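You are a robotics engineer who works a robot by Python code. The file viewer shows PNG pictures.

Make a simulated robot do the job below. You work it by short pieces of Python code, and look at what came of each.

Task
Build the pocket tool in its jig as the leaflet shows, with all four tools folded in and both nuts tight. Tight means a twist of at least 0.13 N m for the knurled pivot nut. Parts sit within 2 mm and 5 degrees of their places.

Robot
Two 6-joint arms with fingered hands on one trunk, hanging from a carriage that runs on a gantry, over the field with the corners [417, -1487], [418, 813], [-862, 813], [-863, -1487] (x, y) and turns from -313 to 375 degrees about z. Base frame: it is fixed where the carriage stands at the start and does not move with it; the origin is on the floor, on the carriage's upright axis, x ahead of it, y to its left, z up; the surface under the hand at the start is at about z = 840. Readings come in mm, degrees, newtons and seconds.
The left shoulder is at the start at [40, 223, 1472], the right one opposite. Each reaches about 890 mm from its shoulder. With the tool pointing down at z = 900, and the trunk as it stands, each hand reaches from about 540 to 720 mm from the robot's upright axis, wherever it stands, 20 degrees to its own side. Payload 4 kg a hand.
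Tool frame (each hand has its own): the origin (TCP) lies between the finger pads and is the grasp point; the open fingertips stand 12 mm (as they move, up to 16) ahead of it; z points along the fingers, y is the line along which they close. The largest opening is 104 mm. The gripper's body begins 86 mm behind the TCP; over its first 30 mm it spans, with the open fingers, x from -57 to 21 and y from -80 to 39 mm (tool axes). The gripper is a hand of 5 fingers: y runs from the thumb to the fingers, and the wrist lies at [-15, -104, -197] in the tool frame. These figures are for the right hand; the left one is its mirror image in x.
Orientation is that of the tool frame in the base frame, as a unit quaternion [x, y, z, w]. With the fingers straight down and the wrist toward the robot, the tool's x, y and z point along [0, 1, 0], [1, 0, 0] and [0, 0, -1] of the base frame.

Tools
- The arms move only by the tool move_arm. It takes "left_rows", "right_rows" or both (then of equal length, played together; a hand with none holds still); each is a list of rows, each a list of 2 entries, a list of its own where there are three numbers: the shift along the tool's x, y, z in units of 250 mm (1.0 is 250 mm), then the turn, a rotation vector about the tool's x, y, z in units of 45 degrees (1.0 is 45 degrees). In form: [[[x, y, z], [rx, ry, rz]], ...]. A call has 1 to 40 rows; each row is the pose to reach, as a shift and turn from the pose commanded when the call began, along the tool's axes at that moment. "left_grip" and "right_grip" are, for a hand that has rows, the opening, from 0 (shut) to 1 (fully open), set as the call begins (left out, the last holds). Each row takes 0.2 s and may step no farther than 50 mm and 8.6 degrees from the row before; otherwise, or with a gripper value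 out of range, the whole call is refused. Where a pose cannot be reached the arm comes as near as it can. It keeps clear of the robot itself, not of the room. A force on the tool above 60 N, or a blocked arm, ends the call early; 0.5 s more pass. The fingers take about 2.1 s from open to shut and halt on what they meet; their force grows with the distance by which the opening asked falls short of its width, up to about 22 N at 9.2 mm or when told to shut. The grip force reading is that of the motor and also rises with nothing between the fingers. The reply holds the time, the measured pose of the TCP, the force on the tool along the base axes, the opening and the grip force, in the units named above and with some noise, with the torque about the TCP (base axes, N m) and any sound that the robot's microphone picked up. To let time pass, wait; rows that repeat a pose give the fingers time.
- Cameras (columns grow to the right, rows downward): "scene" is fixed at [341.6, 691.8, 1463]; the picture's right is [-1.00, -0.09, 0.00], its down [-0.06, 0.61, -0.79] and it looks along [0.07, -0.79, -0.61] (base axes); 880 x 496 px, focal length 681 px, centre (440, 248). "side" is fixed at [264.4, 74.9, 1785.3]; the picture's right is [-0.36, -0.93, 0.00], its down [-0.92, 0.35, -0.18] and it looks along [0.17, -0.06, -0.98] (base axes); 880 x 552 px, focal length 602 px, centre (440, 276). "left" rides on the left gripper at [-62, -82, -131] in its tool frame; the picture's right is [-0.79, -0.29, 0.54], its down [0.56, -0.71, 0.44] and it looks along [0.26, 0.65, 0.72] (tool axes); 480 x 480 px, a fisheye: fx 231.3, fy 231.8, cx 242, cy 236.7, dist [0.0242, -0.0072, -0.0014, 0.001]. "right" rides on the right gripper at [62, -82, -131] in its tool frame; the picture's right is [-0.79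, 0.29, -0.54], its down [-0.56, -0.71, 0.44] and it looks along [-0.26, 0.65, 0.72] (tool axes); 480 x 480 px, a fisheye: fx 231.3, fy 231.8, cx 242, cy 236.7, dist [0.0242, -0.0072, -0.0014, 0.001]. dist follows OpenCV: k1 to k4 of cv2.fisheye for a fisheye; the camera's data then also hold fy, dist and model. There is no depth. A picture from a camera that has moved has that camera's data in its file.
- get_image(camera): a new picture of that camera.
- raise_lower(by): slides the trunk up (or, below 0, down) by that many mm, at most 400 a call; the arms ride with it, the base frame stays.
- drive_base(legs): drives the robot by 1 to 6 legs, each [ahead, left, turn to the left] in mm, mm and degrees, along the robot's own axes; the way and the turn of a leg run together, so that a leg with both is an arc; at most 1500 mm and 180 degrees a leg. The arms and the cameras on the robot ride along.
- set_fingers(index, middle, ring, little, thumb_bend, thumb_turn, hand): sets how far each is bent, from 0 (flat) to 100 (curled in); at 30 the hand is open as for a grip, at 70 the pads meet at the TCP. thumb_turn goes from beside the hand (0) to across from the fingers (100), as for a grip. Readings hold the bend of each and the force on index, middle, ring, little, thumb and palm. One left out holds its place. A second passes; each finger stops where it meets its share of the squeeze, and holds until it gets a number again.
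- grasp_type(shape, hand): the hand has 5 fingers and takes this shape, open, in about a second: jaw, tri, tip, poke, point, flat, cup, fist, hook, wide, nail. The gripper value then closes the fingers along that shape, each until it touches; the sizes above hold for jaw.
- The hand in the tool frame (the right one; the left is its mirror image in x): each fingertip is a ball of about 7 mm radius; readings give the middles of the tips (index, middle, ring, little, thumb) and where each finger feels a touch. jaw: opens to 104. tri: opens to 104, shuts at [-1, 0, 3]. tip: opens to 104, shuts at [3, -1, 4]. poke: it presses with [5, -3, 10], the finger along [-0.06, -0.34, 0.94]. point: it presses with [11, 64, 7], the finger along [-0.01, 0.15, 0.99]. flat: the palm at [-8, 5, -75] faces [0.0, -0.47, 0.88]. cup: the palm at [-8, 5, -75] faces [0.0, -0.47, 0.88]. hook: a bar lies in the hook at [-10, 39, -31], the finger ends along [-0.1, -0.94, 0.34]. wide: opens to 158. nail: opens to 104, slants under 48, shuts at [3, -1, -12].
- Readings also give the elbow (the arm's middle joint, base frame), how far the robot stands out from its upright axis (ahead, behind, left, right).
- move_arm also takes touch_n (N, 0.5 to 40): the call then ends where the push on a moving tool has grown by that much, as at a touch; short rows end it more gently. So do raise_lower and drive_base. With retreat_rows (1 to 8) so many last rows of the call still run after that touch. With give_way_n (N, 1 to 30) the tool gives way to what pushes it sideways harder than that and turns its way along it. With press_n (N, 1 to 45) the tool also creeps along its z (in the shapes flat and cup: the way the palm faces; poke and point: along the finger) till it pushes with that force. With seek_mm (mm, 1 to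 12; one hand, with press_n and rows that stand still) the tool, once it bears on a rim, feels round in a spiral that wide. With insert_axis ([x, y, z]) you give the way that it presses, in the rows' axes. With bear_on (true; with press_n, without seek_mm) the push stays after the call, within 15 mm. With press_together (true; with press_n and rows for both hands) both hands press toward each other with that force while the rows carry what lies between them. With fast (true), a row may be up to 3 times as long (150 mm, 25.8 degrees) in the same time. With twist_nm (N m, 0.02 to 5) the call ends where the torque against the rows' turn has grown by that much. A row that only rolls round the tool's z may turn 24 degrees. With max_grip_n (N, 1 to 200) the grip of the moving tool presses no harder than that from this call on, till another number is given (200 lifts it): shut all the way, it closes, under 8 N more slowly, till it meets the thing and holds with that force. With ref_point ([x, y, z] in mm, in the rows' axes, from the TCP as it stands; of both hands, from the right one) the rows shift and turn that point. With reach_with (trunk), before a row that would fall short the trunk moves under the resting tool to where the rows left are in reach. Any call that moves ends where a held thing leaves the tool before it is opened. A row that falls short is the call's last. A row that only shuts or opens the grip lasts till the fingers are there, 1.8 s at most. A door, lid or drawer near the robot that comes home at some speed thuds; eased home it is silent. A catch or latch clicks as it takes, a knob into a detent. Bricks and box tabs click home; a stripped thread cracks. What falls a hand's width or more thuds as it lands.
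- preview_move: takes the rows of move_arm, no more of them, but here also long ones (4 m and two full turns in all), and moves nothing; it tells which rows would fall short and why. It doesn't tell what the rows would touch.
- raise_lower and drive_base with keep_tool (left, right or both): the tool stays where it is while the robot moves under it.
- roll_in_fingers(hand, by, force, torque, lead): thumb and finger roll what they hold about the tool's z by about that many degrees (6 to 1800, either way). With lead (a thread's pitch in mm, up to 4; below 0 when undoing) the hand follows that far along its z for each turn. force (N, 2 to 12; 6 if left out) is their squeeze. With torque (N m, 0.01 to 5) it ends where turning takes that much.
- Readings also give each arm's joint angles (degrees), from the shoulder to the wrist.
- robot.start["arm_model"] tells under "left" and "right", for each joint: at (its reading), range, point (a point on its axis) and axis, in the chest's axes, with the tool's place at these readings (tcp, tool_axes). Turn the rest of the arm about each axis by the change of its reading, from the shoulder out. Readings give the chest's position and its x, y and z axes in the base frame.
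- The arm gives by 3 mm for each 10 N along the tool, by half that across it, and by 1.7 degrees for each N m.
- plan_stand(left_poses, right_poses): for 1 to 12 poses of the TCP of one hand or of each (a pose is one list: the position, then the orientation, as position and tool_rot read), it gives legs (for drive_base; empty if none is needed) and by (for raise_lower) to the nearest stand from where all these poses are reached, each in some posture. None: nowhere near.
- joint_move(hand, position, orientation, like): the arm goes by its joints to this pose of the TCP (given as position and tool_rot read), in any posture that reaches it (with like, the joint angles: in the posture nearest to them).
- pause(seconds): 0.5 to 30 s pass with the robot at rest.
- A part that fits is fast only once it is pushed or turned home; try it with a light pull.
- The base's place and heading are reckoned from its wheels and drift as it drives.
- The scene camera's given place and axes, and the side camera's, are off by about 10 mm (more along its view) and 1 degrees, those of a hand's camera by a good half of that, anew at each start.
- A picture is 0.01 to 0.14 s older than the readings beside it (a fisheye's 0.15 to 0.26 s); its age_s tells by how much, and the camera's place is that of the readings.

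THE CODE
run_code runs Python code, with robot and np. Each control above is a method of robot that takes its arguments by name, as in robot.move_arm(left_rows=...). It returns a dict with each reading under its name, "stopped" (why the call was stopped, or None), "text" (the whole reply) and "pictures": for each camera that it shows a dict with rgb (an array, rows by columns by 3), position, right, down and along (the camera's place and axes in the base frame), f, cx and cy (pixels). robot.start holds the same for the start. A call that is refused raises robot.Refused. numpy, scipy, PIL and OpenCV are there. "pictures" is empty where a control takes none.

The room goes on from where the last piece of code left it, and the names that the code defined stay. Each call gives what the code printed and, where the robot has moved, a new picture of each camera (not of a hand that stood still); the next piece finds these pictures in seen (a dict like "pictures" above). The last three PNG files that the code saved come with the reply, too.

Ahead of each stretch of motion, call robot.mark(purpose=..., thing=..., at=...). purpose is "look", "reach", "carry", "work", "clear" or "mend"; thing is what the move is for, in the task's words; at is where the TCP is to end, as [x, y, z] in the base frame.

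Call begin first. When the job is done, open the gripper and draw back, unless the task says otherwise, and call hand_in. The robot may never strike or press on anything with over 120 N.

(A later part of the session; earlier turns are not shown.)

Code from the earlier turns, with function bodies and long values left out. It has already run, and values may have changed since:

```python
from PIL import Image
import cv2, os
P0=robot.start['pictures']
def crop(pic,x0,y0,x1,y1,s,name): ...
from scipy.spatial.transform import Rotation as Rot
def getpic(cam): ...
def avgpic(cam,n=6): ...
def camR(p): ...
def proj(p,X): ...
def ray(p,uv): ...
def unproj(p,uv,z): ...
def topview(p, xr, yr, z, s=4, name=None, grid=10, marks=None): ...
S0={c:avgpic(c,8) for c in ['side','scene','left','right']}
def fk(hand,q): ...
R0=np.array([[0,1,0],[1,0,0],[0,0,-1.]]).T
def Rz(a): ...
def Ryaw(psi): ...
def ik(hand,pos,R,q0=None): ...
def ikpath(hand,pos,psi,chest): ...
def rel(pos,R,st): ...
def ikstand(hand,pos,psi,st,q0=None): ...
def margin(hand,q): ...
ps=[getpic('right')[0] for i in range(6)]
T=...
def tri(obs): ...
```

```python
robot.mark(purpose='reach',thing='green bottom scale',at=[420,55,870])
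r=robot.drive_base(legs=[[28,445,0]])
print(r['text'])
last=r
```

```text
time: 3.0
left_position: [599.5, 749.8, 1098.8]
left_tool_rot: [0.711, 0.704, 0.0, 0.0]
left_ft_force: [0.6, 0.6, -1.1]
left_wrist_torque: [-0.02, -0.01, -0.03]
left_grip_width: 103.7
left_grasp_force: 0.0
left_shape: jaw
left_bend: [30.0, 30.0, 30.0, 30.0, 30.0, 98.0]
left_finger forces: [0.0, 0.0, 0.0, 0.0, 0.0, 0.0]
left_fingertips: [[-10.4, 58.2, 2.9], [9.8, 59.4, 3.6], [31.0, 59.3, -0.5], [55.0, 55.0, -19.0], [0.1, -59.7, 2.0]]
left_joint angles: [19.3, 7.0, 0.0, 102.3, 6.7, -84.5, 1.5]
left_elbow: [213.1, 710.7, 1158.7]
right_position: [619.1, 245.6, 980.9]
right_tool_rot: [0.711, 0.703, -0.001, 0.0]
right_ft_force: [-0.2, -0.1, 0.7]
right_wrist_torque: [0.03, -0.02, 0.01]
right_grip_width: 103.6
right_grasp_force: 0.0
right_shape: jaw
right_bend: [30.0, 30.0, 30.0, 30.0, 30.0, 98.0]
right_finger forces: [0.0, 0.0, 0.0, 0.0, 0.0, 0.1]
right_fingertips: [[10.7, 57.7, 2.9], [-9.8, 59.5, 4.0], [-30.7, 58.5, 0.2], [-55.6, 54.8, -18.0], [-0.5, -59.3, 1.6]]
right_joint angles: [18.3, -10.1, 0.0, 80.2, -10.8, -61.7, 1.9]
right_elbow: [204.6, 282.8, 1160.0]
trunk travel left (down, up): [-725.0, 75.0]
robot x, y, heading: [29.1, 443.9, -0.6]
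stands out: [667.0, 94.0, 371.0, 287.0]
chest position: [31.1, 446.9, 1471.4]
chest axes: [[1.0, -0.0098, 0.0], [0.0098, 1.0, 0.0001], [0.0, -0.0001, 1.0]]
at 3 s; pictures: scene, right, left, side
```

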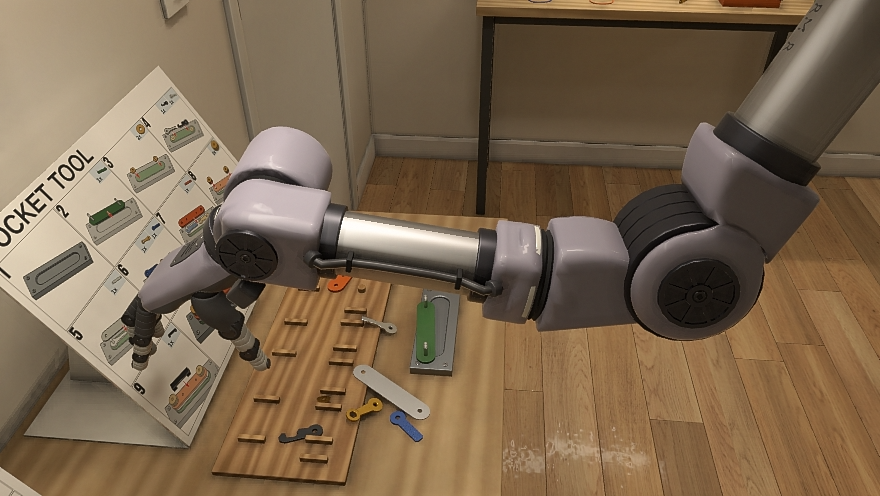

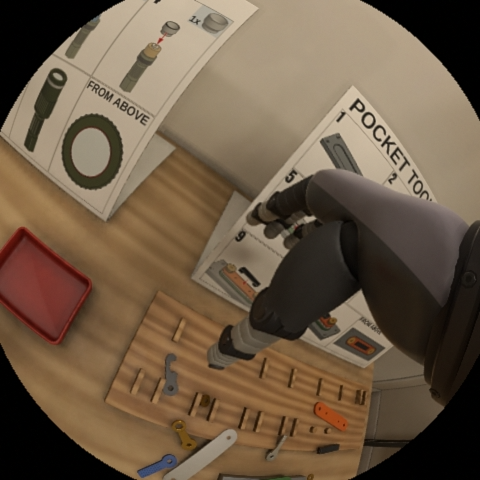

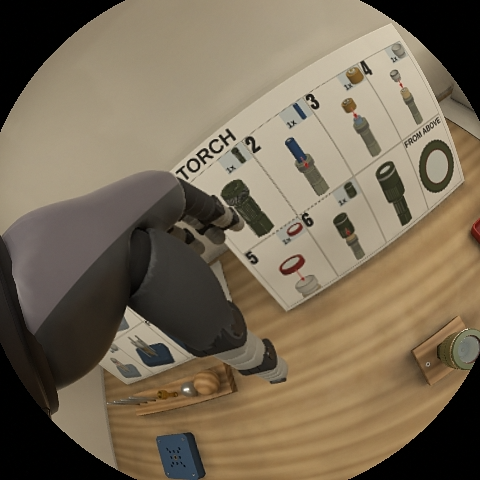

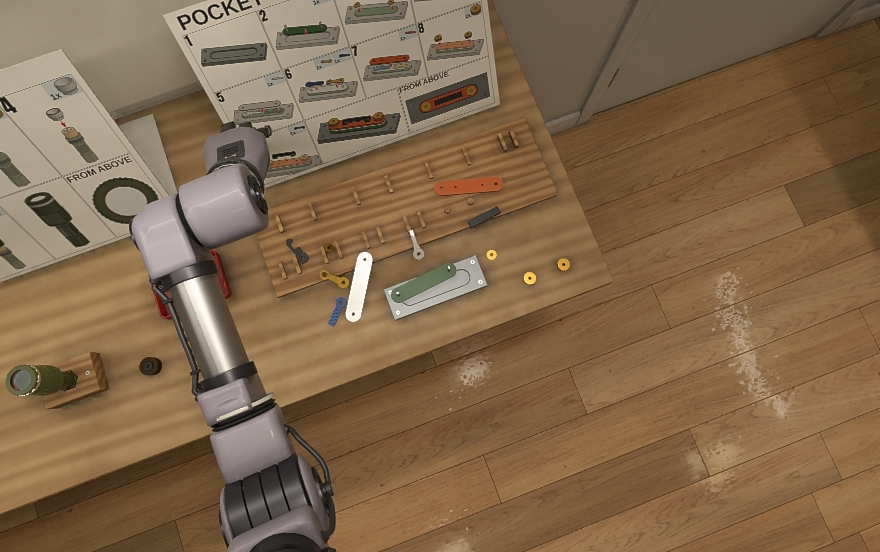

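```python
V={}
V['v1']=avgpic('right',10)
S1={'side':avgpic('side',10),'scene':avgpic('scene',10)}
rs=[];pp=[]
for i in range(5):
    r=robot.pause(seconds=0.5); rs.append(r); p=getpic('right')[0]; pp.append(p)
    print(r['time'],r['right_position'],r['right_tool_rot'],r['right_ft_force'],p['position'],np.round(p['right']*1000,1))
print(r['text'])
```

```text
3.5 [619.1, 245.9, 980.9] [0.711, 0.703, -0.001, 0.0] [0.2, -0.3, -0.7] [ 538.7  308.  1111.9] [ 279.9 -791.6  543.1]
4.0 [619.1, 246.0, 980.8] [0.711, 0.703, -0.001, 0.0] [-0.5, -0.6, -0.3] [ 538.7  308.  1111.9] [ 279.9 -791.6  543.1]
4.5 [619.1, 246.0, 980.9] [0.711, 0.703, -0.001, 0.0] [0.6, 0.4, 0.7] [ 538.7  308.  1111.9] [ 279.9 -791.6  543.1]
5.0 [619.1, 246.0, 980.9] [0.711, 0.703, -0.001, 0.0] [0.5, -0.8, -0.7] [ 538.7  308.  1111.9] [ 279.9 -791.6  543.1]
5.5 [619.1, 246.0, 980.9] [0.711, 0.703, -0.001, 0.0] [0.4, -0.4, -0.3] [ 538.7  308.  1111.9] [ 279.9 -791.6  543.1]
time: 5.5
left_position: [599.6, 750.2, 1098.8]
left_tool_rot: [0.711, 0.704, 0.0, 0.0]
left_ft_force: [1.1, -1.0, -0.2]
left_mean force: [-0.55, 0.26, 0.26]
left_wrist_torque: [0.0, -0.02, 0.02]
left_grip_width: 103.7
left_grasp_force: 0.1
left_shape: jaw
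left_bend: [30.0, 30.0, 30.0, 30.0, 30.0, 98.0]
left_finger forces: [0.0, 0.1, 0.0, 0.1, 0.0, 0.0]
left_fingertips: [[-10.4, 58.2, 2.9], [9.8, 59.4, 3.6], [31.0, 59.3, -0.5], [55.0, 55.0, -19.0], [0.1, -59.7, 2.0]]
left_joint angles: [19.3, 7.0, 0.0, 102.3, 6.7, -84.5, 1.5]
left_elbow: [212.6, 709.2, 1158.2]
right_position: [619.1, 246.0, 980.9]
right_tool_rot: [0.711, 0.703, -0.001, 0.0]
right_ft_force: [0.4, -0.4, -0.3]
right_mean force: [-0.09, 0.19, -0.08]
right_wrist_torque: [0.03, -0.01, -0.02]
right_grip_width: 103.6
right_grasp_force: 0.1
right_shape: jaw
right_bend: [30.0, 30.0, 30.0, 30.0, 30.0, 98.0]
right_finger forces: [0.1, 0.0, 0.0, 0.0, 0.1, 0.1]
right_fingertips: [[10.7, 57.7, 2.9], [-9.8, 59.5, 4.0], [-30.7, 58.5, 0.2], [-55.6, 54.8, -18.0], [-0.5, -59.3, 1.6]]
right_joint angles: [18.3, -10.1, 0.0, 80.2, -10.8, -61.7, 1.9]
right_elbow: [204.2, 282.6, 1161.6]
trunk travel left (down, up): [-725.0, 75.0]
robot x, y, heading: [29.1, 444.4, -0.6]
stands out: [667.0, 94.0, 371.0, 287.0]
chest position: [31.1, 447.4, 1471.4]
chest axes: [[1.0, -0.0098, 0.0], [0.0098, 1.0, 0.0], [0.0, 0.0, 1.0]]
at 6 s; pictures: scene, side
```

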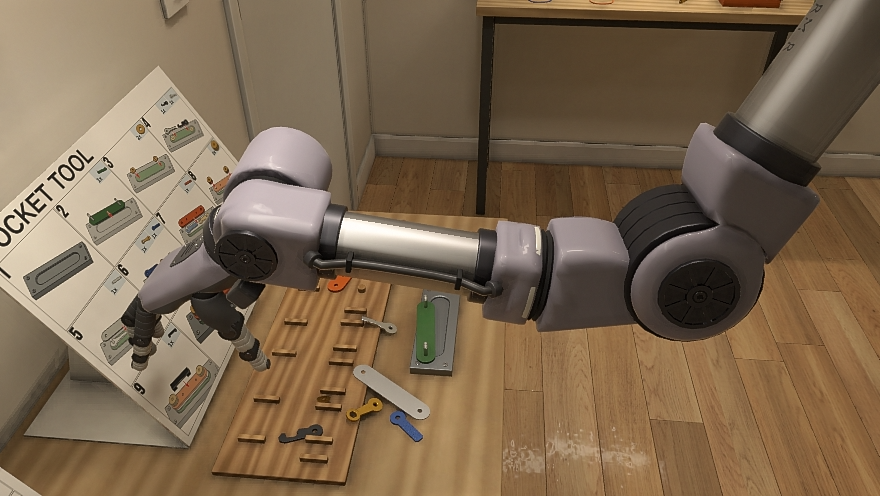

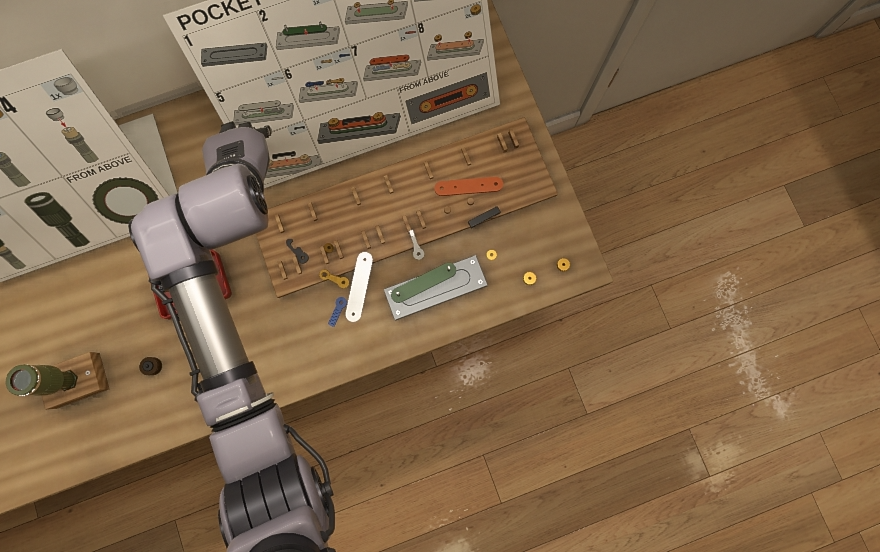

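```python
last=r
def toolR_from_pic(p):
    # precise tool orientation from the camera's axes
    return camR(p).T@CAMT
def state(r=None):
    r=r or last
    return np.array(r['right_position'],float), Rot.from_quat(r['right_tool_rot']).as_matrix()
# nominal camera axes in tool frame from several readings
p=pp[-1]; pos,Rt=state()
CAMT=camR(p)@Rt; print(CAMT, Rt.T@(p['position']-pos))
p=P0['right']; Rt0=Rot.from_quat(robot.start['right_tool_rot']).as_matrix(); print(camR(p)@Rt0, Rt0.T@(p['position']-robot.start['right_position']))
def brief(r):
    pos,R=state(r); e=Rot.from_matrix(R@R0.T).as_euler('xyz',degrees=True)
    print('t',r['time'],'pos',pos,'rpy',e,'F',r['right_ft_force'],r.get('right_mean force',''),'T',r['right_wrist_torque'],'w',r['right_grip_width'],'gf',r['right_grasp_force'],'ff',r['right_finger forces'],'stopped',r['stopped'])
    print('   tips',r['right_fingertips'][0],r['right_fingertips'][4],'q',r['right_joint angles'])
    known=('time','left_','right_','trunk','robot x','stands out','chest')
    for l in r['text'].split('\n'):
        if not l.startswith(known): print('   >>',l)
def mkrows(wps,step=25,astep=7,base=None,ease=True):
    # wps: list of (pos,R); returns rows relative to base pose along a smooth path
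    p0,Rb=base or state()
    pts=[(p0,Rb)]+[(np.array(p,float),R) for p,R in wps]
    L=[max(np.linalg.norm(b[0]-a[0])/step,np.degrees(Rot.from_matrix(b[1]@a[1].T).magnitude())/astep,1e-6) for a,b in zip(pts[:-1],pts[1:])]
    tot=sum(L); n=int(np.ceil(tot-1e-6))+(1 if ease and tot>2 else 0); n=max(n,1)
    if ease and tot>2:
        w=np.ones(n); w[0]=w[-1]=0.5; s=np.cumsum(w)/w.sum()*tot
    else: s=np.arange(1,n+1)/n*tot
    cum=np.r_[0,np.cumsum(L)]; rows=[]
    for si in s:
        k=min(np.searchsorted(cum,si-1e-9)-1,len(L)-1); k=max(k,0); f=(si-cum[k])/L[k]
        a,b=pts[k],pts[k+1]
        p=a[0]+(b[0]-a[0])*f; R=Rot.from_rotvec(Rot.from_matrix(b[1]@a[1].T).as_rotvec()*f).as_matrix()@a[1]
        rows.append([(Rb.T@(p-p0)/250).tolist(),(np.degrees(Rot.from_matrix(Rb.T@R).as_rotvec())/45).tolist()])
    return rows
def go(wps,grip=None,step=25,astep=7,hold=0,ease=True,**kw):
    global last
    rows=mkrows(wps,step,astep,ease=ease); rows+= [rows[-1]]*hold
    if grip is not None: kw['right_grip']=grip
    last=robot.move_arm(right_rows=rows,**kw); brief(last); return last
def snap(name,n=10):
    p=avgpic('right',n); p['r']=last; V[name]=p; return p
V['v1']=snap('v1')
last=robot.grasp_type(shape='nail',hand='right'); print(last['text'])
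snap('v1n')
go([((515,185,950),Ryaw(2))],grip=0.36)
snap('v2')
crop(V['v2'],0,0,480,480,2.5,'a.png')
topview(V['v2'],(340,620),(-180,300),845,3,'b.png',20)
```

```text
[[-0.79  0.29 -0.54]
 [-0.56 -0.7   0.44]
 [-0.26  0.65  0.72]] [  60.9   -81.28 -130.97]
[[-0.79  0.29 -0.54]
 [-0.56 -0.7   0.44]
 [-0.26  0.65  0.72]] [  60.31  -83.99 -130.97]
time: 6.4
left_position: [599.6, 750.2, 1098.8]
left_tool_rot: [0.711, 0.704, 0.0, 0.0]
left_ft_force: [-0.7, 0.3, -0.3]
left_wrist_torque: [0.01, 0.0, 0.0]
left_grip_width: 103.7
left_grasp_force: 0.0
left_shape: jaw
left_bend: [30.0, 30.0, 30.0, 30.0, 30.0, 98.0]
left_finger forces: [0.0, 0.1, 0.1, 0.0, 0.1, 0.0]
left_fingertips: [[-10.4, 58.2, 2.9], [9.8, 59.4, 3.6], [31.0, 59.3, -0.5], [55.0, 55.0, -19.0], [0.1, -59.7, 2.0]]
left_joint angles: [19.3, 7.0, 0.0, 102.3, 6.7, -84.5, 1.5]
left_elbow: [212.6, 709.2, 1158.2]
right_position: [619.1, 245.9, 980.9]
right_tool_rot: [0.711, 0.703, -0.001, 0.0]
right_ft_force: [-0.5, -0.2, 0.1]
right_wrist_torque: [0.01, 0.01, 0.02]
right_grip_width: 99.1
right_grasp_force: 0.1
right_shape: nail
right_bend: [32.0, 92.0, 92.0, 93.0, 30.0, 98.0]
right_finger forces: [0.0, 0.0, 0.0, 0.0, 0.0, 0.0]
right_fingertips: [[11.1, 57.8, 3.0], [-9.9, -3.9, -46.0], [-26.4, -6.9, -50.7], [-42.5, -10.2, -56.4], [-0.5, -59.3, 1.6]]
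right_joint angles: [18.3, -10.1, 0.0, 80.2, -10.9, -61.7, 1.9]
right_elbow: [204.2, 282.6, 1161.6]
trunk travel left (down, up): [-725.0, 75.0]
robot x, y, heading: [29.1, 444.4, -0.6]
stands out: [657.0, 94.0, 371.0, 287.0]
chest position: [31.1, 447.4, 1471.4]
chest axes: [[1.0, -0.0098, 0.0], [0.0098, 1.0, 0.0], [0.0, 0.0, 1.0]]
t 8.3 pos [516.1 185.6 949.7] rpy [ 0.4  -0.25  1.86] F [-1.0, -0.3, -0.5]  T [-0.01, 0.0, 0.01] w 36.0 gf 0.0 ff [0.0, 0.0, 0.0, 0.0, 0.0, 0.0] stopped None
   tips [8.1, 22.4, -13.0] [0.1, -24.7, -12.7] q [0.5, -1.3, 0.0, 98.9, 0.8, -62.1, -2.9]
   >> right joints allow a turn about the tool's z of: [40.0, -130.0]
at 8 s; pictures: scene, right, side, a.png, b.png
```

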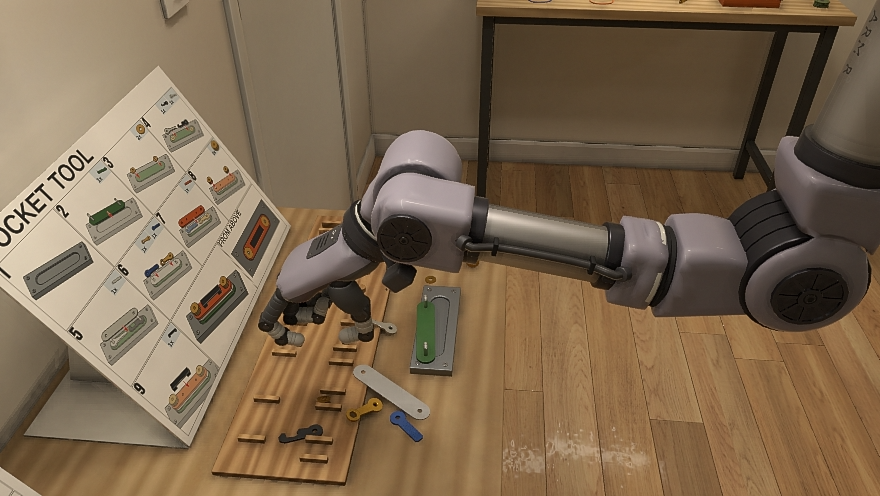

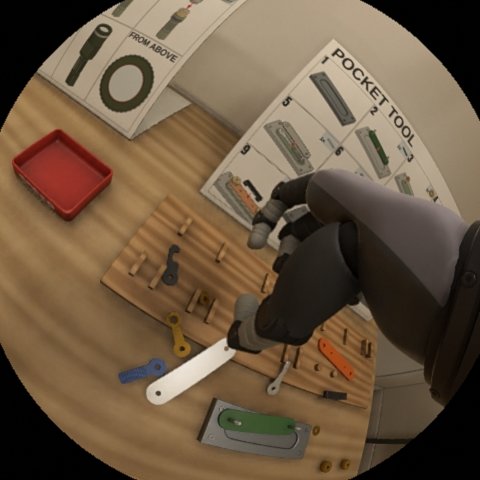

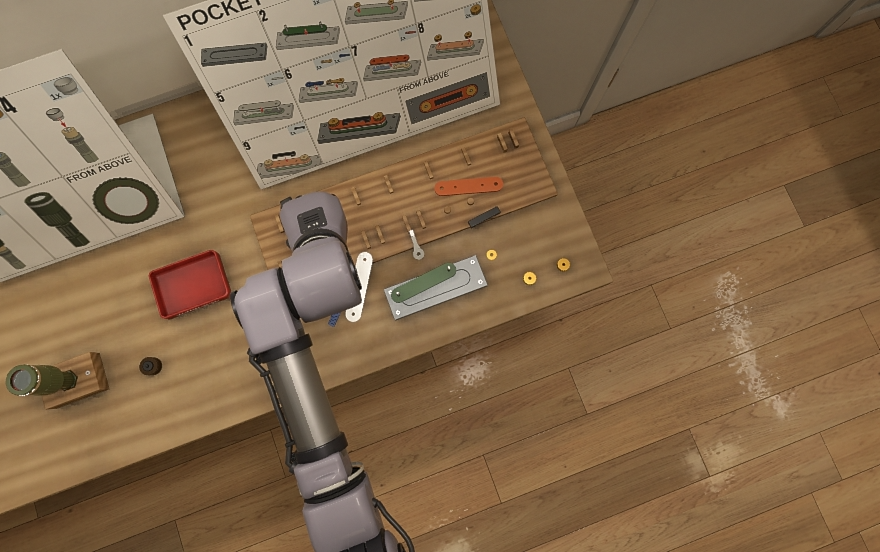

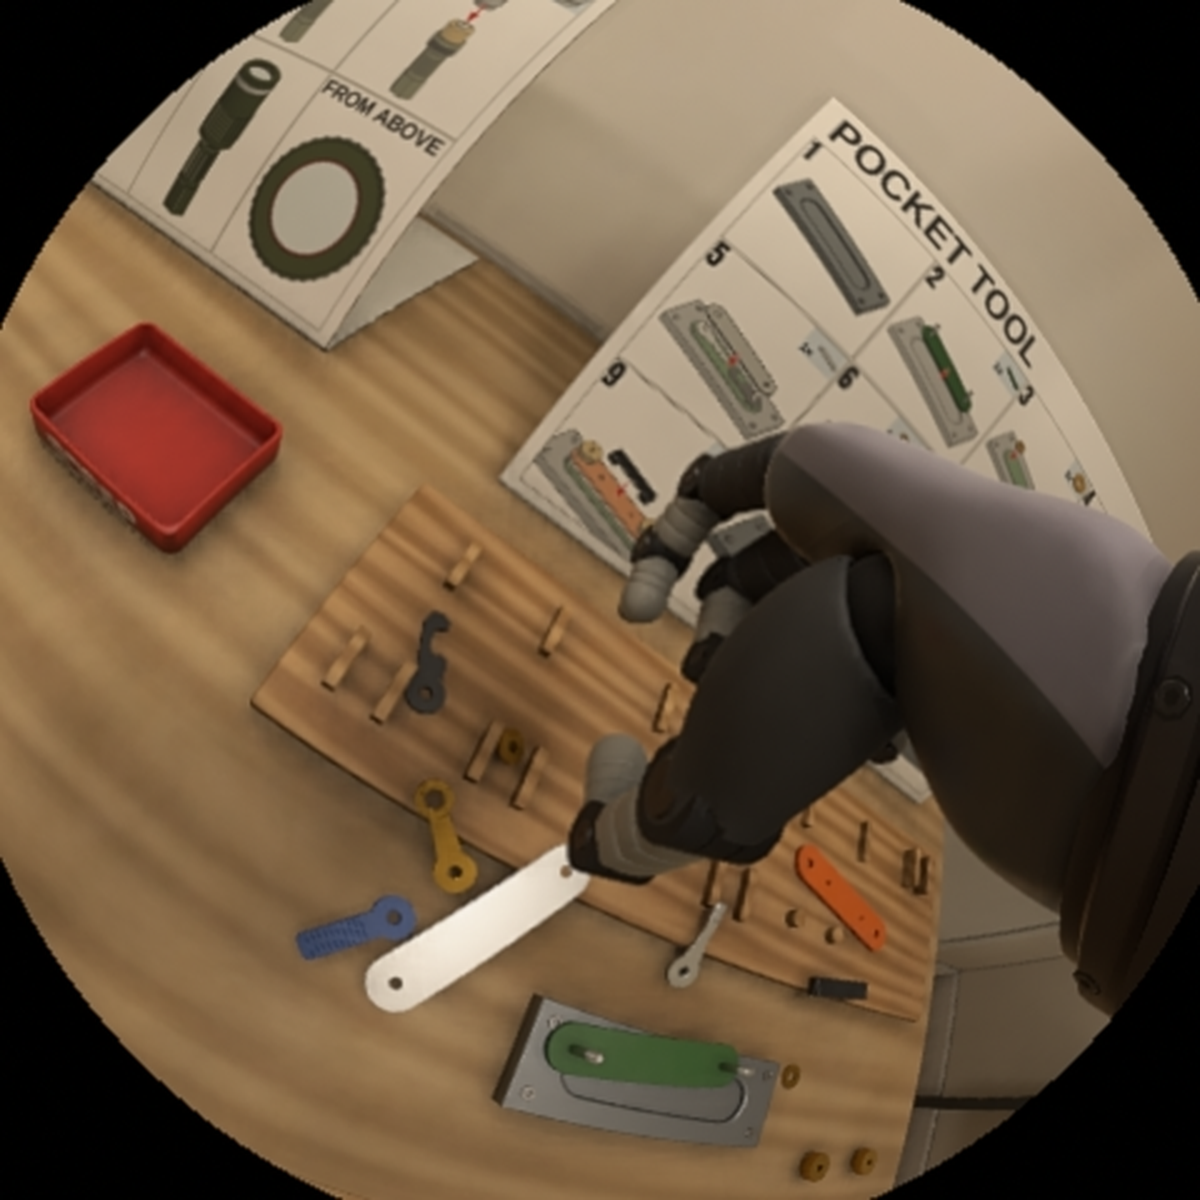

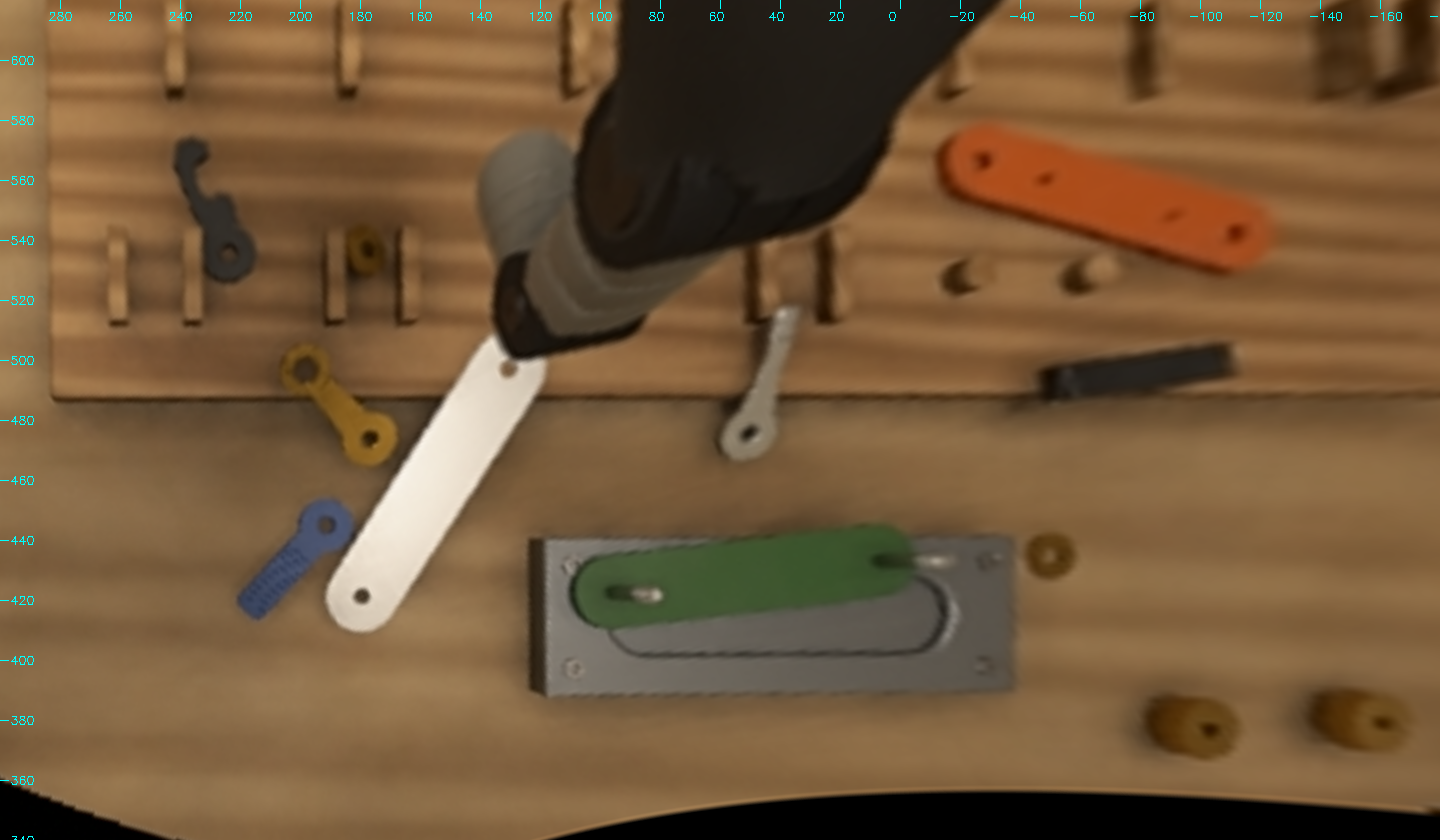

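```python
def camintool(p):
    pos,Rt=state(p['r']); return Rt.T@(p['position']-pos), np.degrees(Rot.from_matrix(camR(p)@Rt@CAMT.T).as_rotvec())
print(camintool(V['v1']),camintool(V['v2']))
go([((455,110,912),Ryaw(8))])
snap('v3'); print(camintool(V['v3']))
go([((426,58,878),Ryaw(14))])
snap('v4'); print(camintool(V['v4']))
crop(V['v4'],0,0,480,480,2.5,'a.png')
topview(V['v3'],(340,620),(-180,300),845,3,'b.png',20)
topview(V['v4'],(340,620),(-180,300),845,3,'c.png',20)
```

```text
(array([  60.9 ,  -81.28, -130.97]), array([-0., -0.,  0.])) (array([  61.78,  -83.4 , -130.74]), array([ 0.08, -0.09,  0.14]))
t 9.9 pos [451.2 106.7 912.5] rpy [-0.08  0.09  8.03] F [-0.6, 0.2, 0.6]  T [-0.02, -0.03, 0.0] w 36.8 gf 0.0 ff [0.0, 0.0, 0.1, 0.0, 0.0, 0.0] stopped None
   tips [7.6, 25.1, -10.0] [-0.4, -27.1, -11.9] q [-9.9, 14.8, 0.0, 101.1, 18.8, -54.2, -7.1]
   >> right joints allow a turn about the tool's z of: [160.0, -120.0]
(array([  61.78,  -79.32, -131.96]), array([ 0.1 , -0.06,  0.16]))
t 11.1 pos [429.9  57.9 879.2] rpy [-0.23  0.11 14.22] F [0.1, 0.0, 1.0]  T [0.03, 0.01, 0.03] w 36.8 gf 0.1 ff [0.0, 0.0, 0.0, 0.0, 0.0, 0.0] stopped None
   tips [7.6, 25.1, -10.0] [-0.4, -27.1, -11.9] q [-12.3, 23.9, 0.0, 94.8, 34.0, -46.3, -17.6]
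   >> right joints allow a turn about the tool's z of: [190.0, -150.0]
(array([  62.5 ,  -82.08, -132.4 ]), array([ 0.11,  0.06, -0.02]))
at 11 s; pictures: scene, right, side, a.png, b.png, c.png
```

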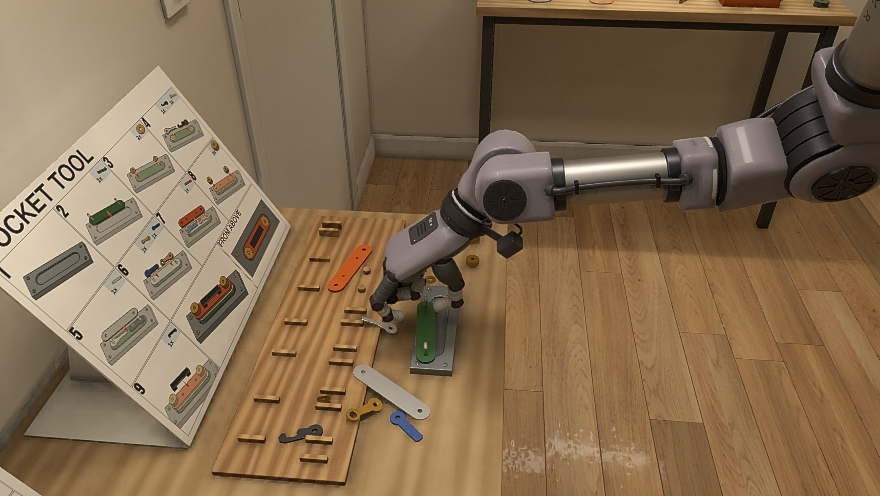

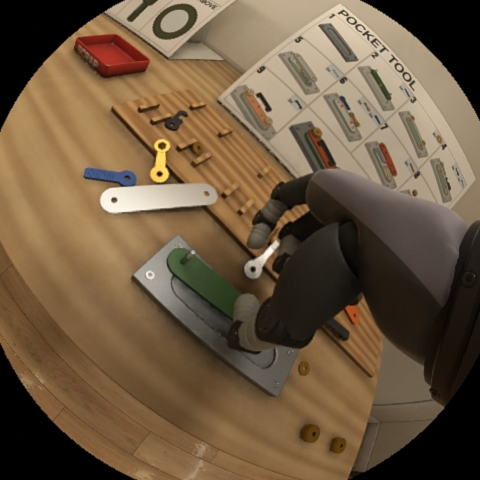

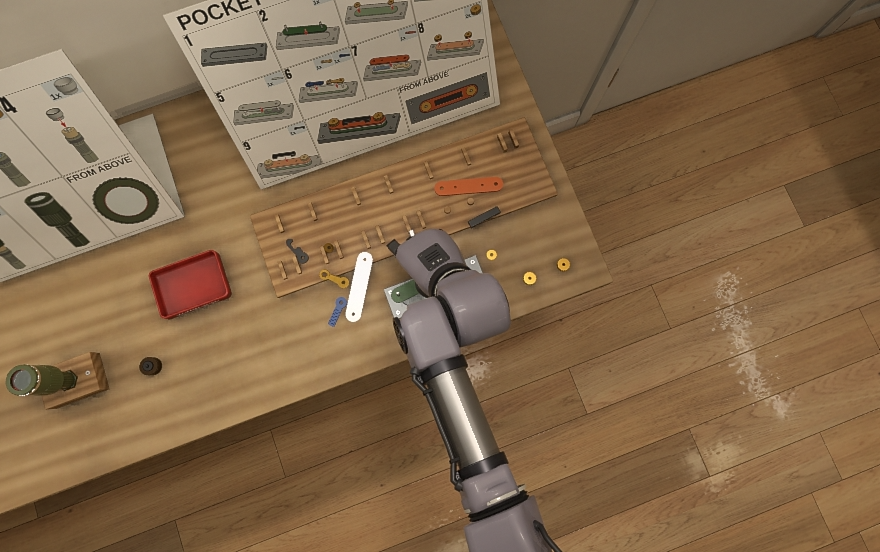

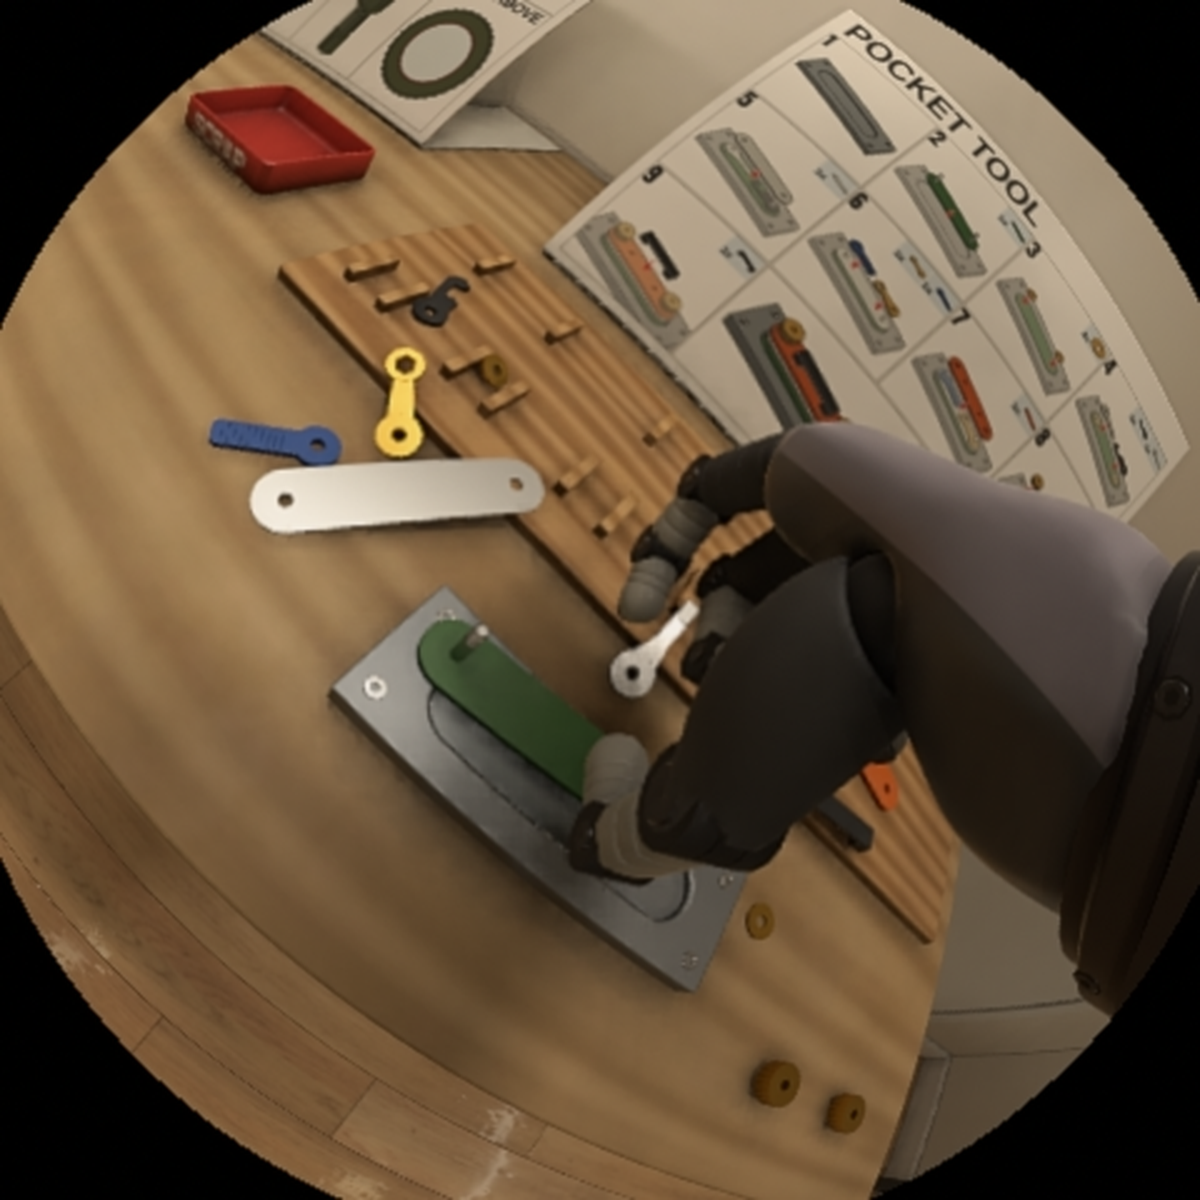

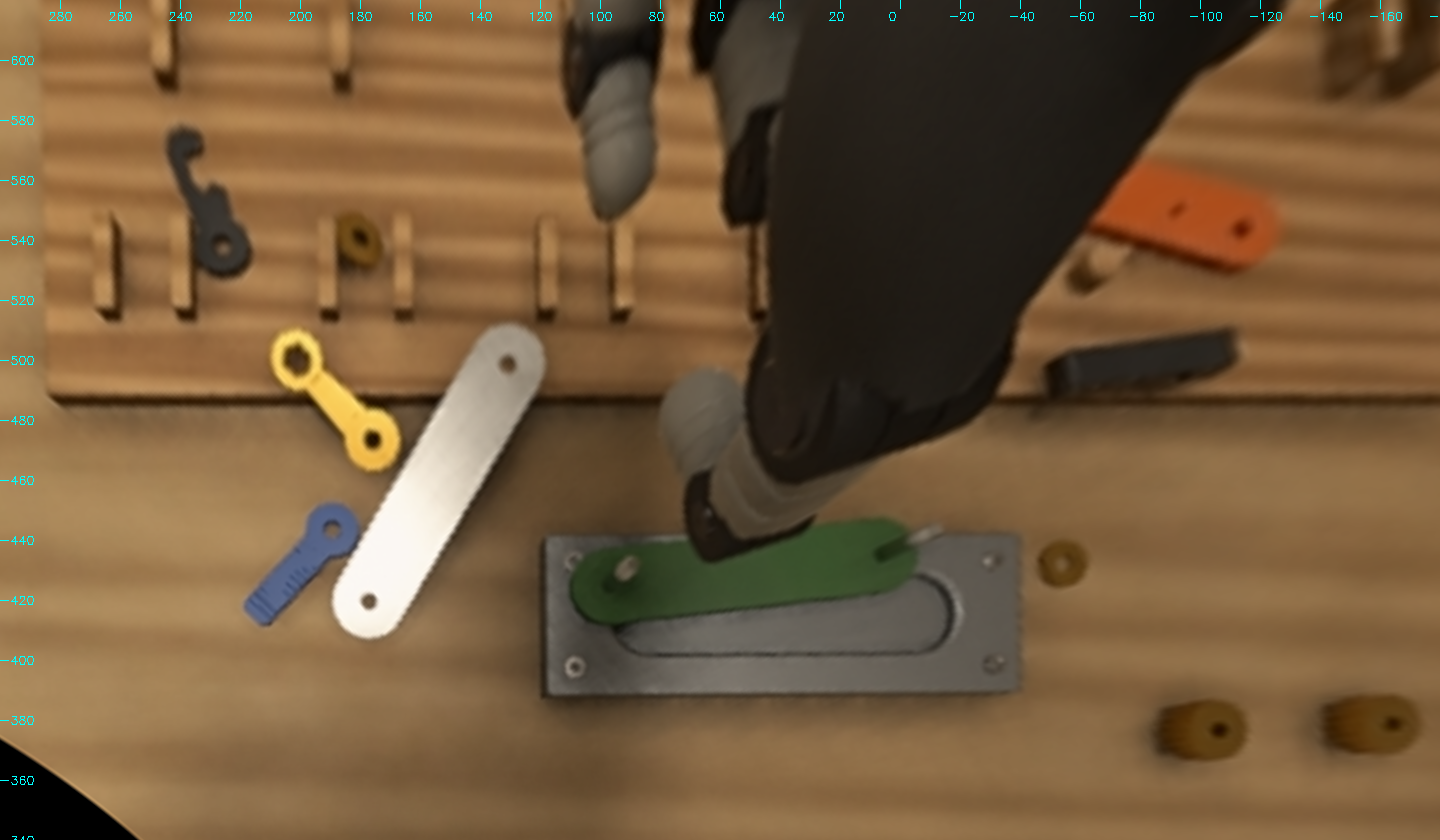

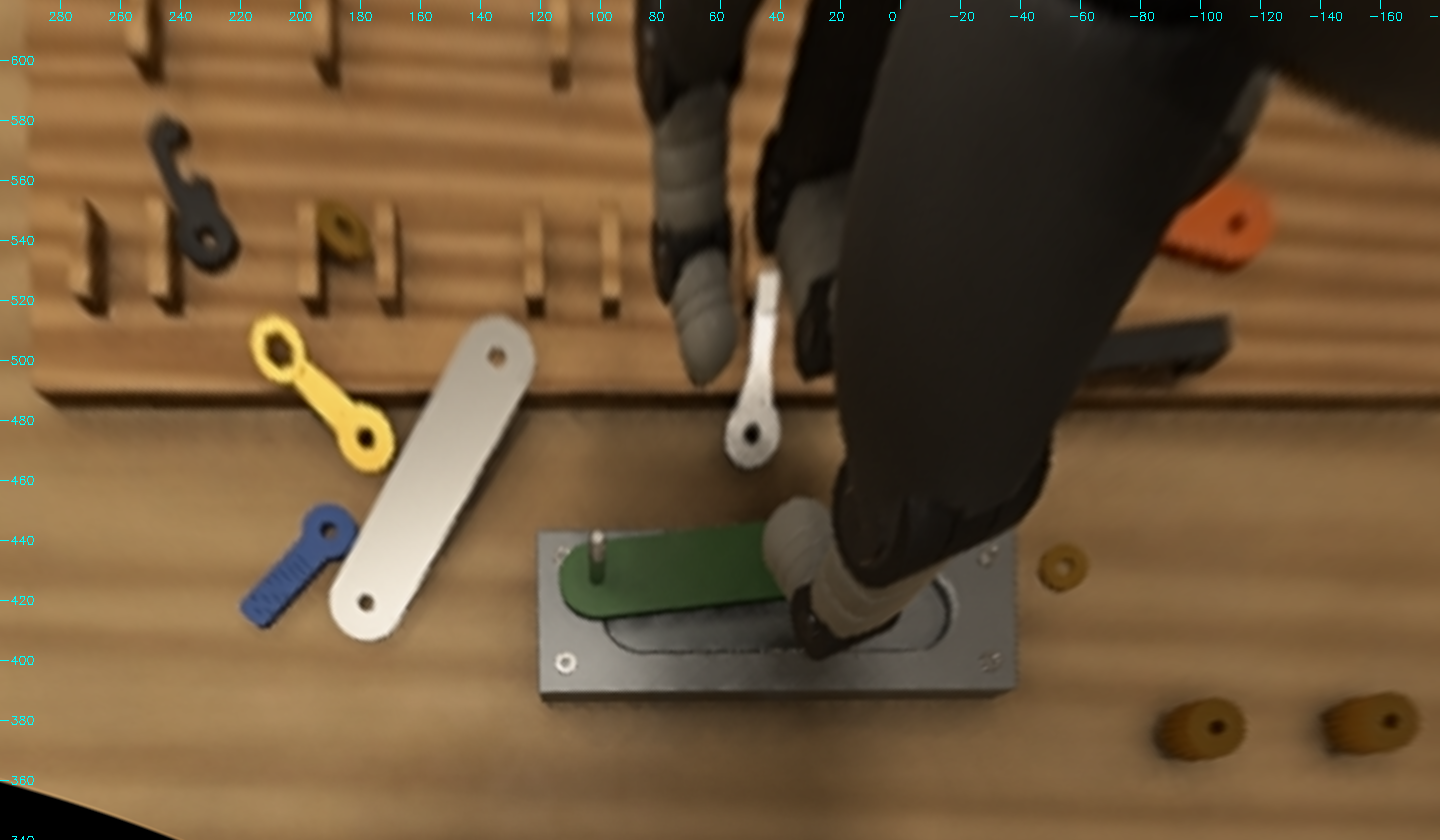

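```python
for k in ['v1','v2','v3','v4']: print(k,V[k]['position'],V[k]['r']['right_position'])
# hand mask for the right camera (nail shape)
HM=np.zeros((480,480),np.uint8)
poly=np.array([(310,165),(345,165),(400,178),(480,212),(480,480),(440,410),(400,385),(375,345),(358,318),(335,330),(310,350),(280,353),(260,358),(228,354),(222,335),(228,295),(244,288),(262,285),(268,262),(245,255),(243,235),(252,208),(275,177)])
cv2.fillPoly(HM,[poly],1)
yy,xx=np.mgrid[:480,:480]; OUT=(np.hypot(xx-242,yy-236.7)>258)
HMASK=(HM>0)|OUT
HMJ=np.zeros((480,480),np.uint8); cv2.fillPoly(HMJ,[np.array([(310,165),(345,165),(400,178),(480,212),(480,480),(440,410),(400,385),(375,345),(358,318),(300,342),(250,362),(215,375),(202,362),(215,330),(250,295),(275,262),(244,225),(255,195),(285,178)])],1)
HMASKJ=(HMJ>0)|OUT
im=V['v4']['rgb'].copy(); im[HMASK]//=3; Image.fromarray(im).resize((960,960)).save('a.png')
im=V['v1']['rgb'].copy(); im[HMASKJ]//=3; Image.fromarray(im).resize((960,960)).save('b.png')
```

```text
v1 [ 538.7  308.  1111.9] [619.1, 246.0, 980.9]
v2 [ 430.2  243.7 1080.5] [516.1, 185.6, 949.7]
v3 [ 364.2  157.  1044.5] [451.2, 106.7, 912.5]
v4 [ 335.1   98.9 1011.5] [429.9, 57.9, 879.2]
at 11 s; pictures: a.png, b.png
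```

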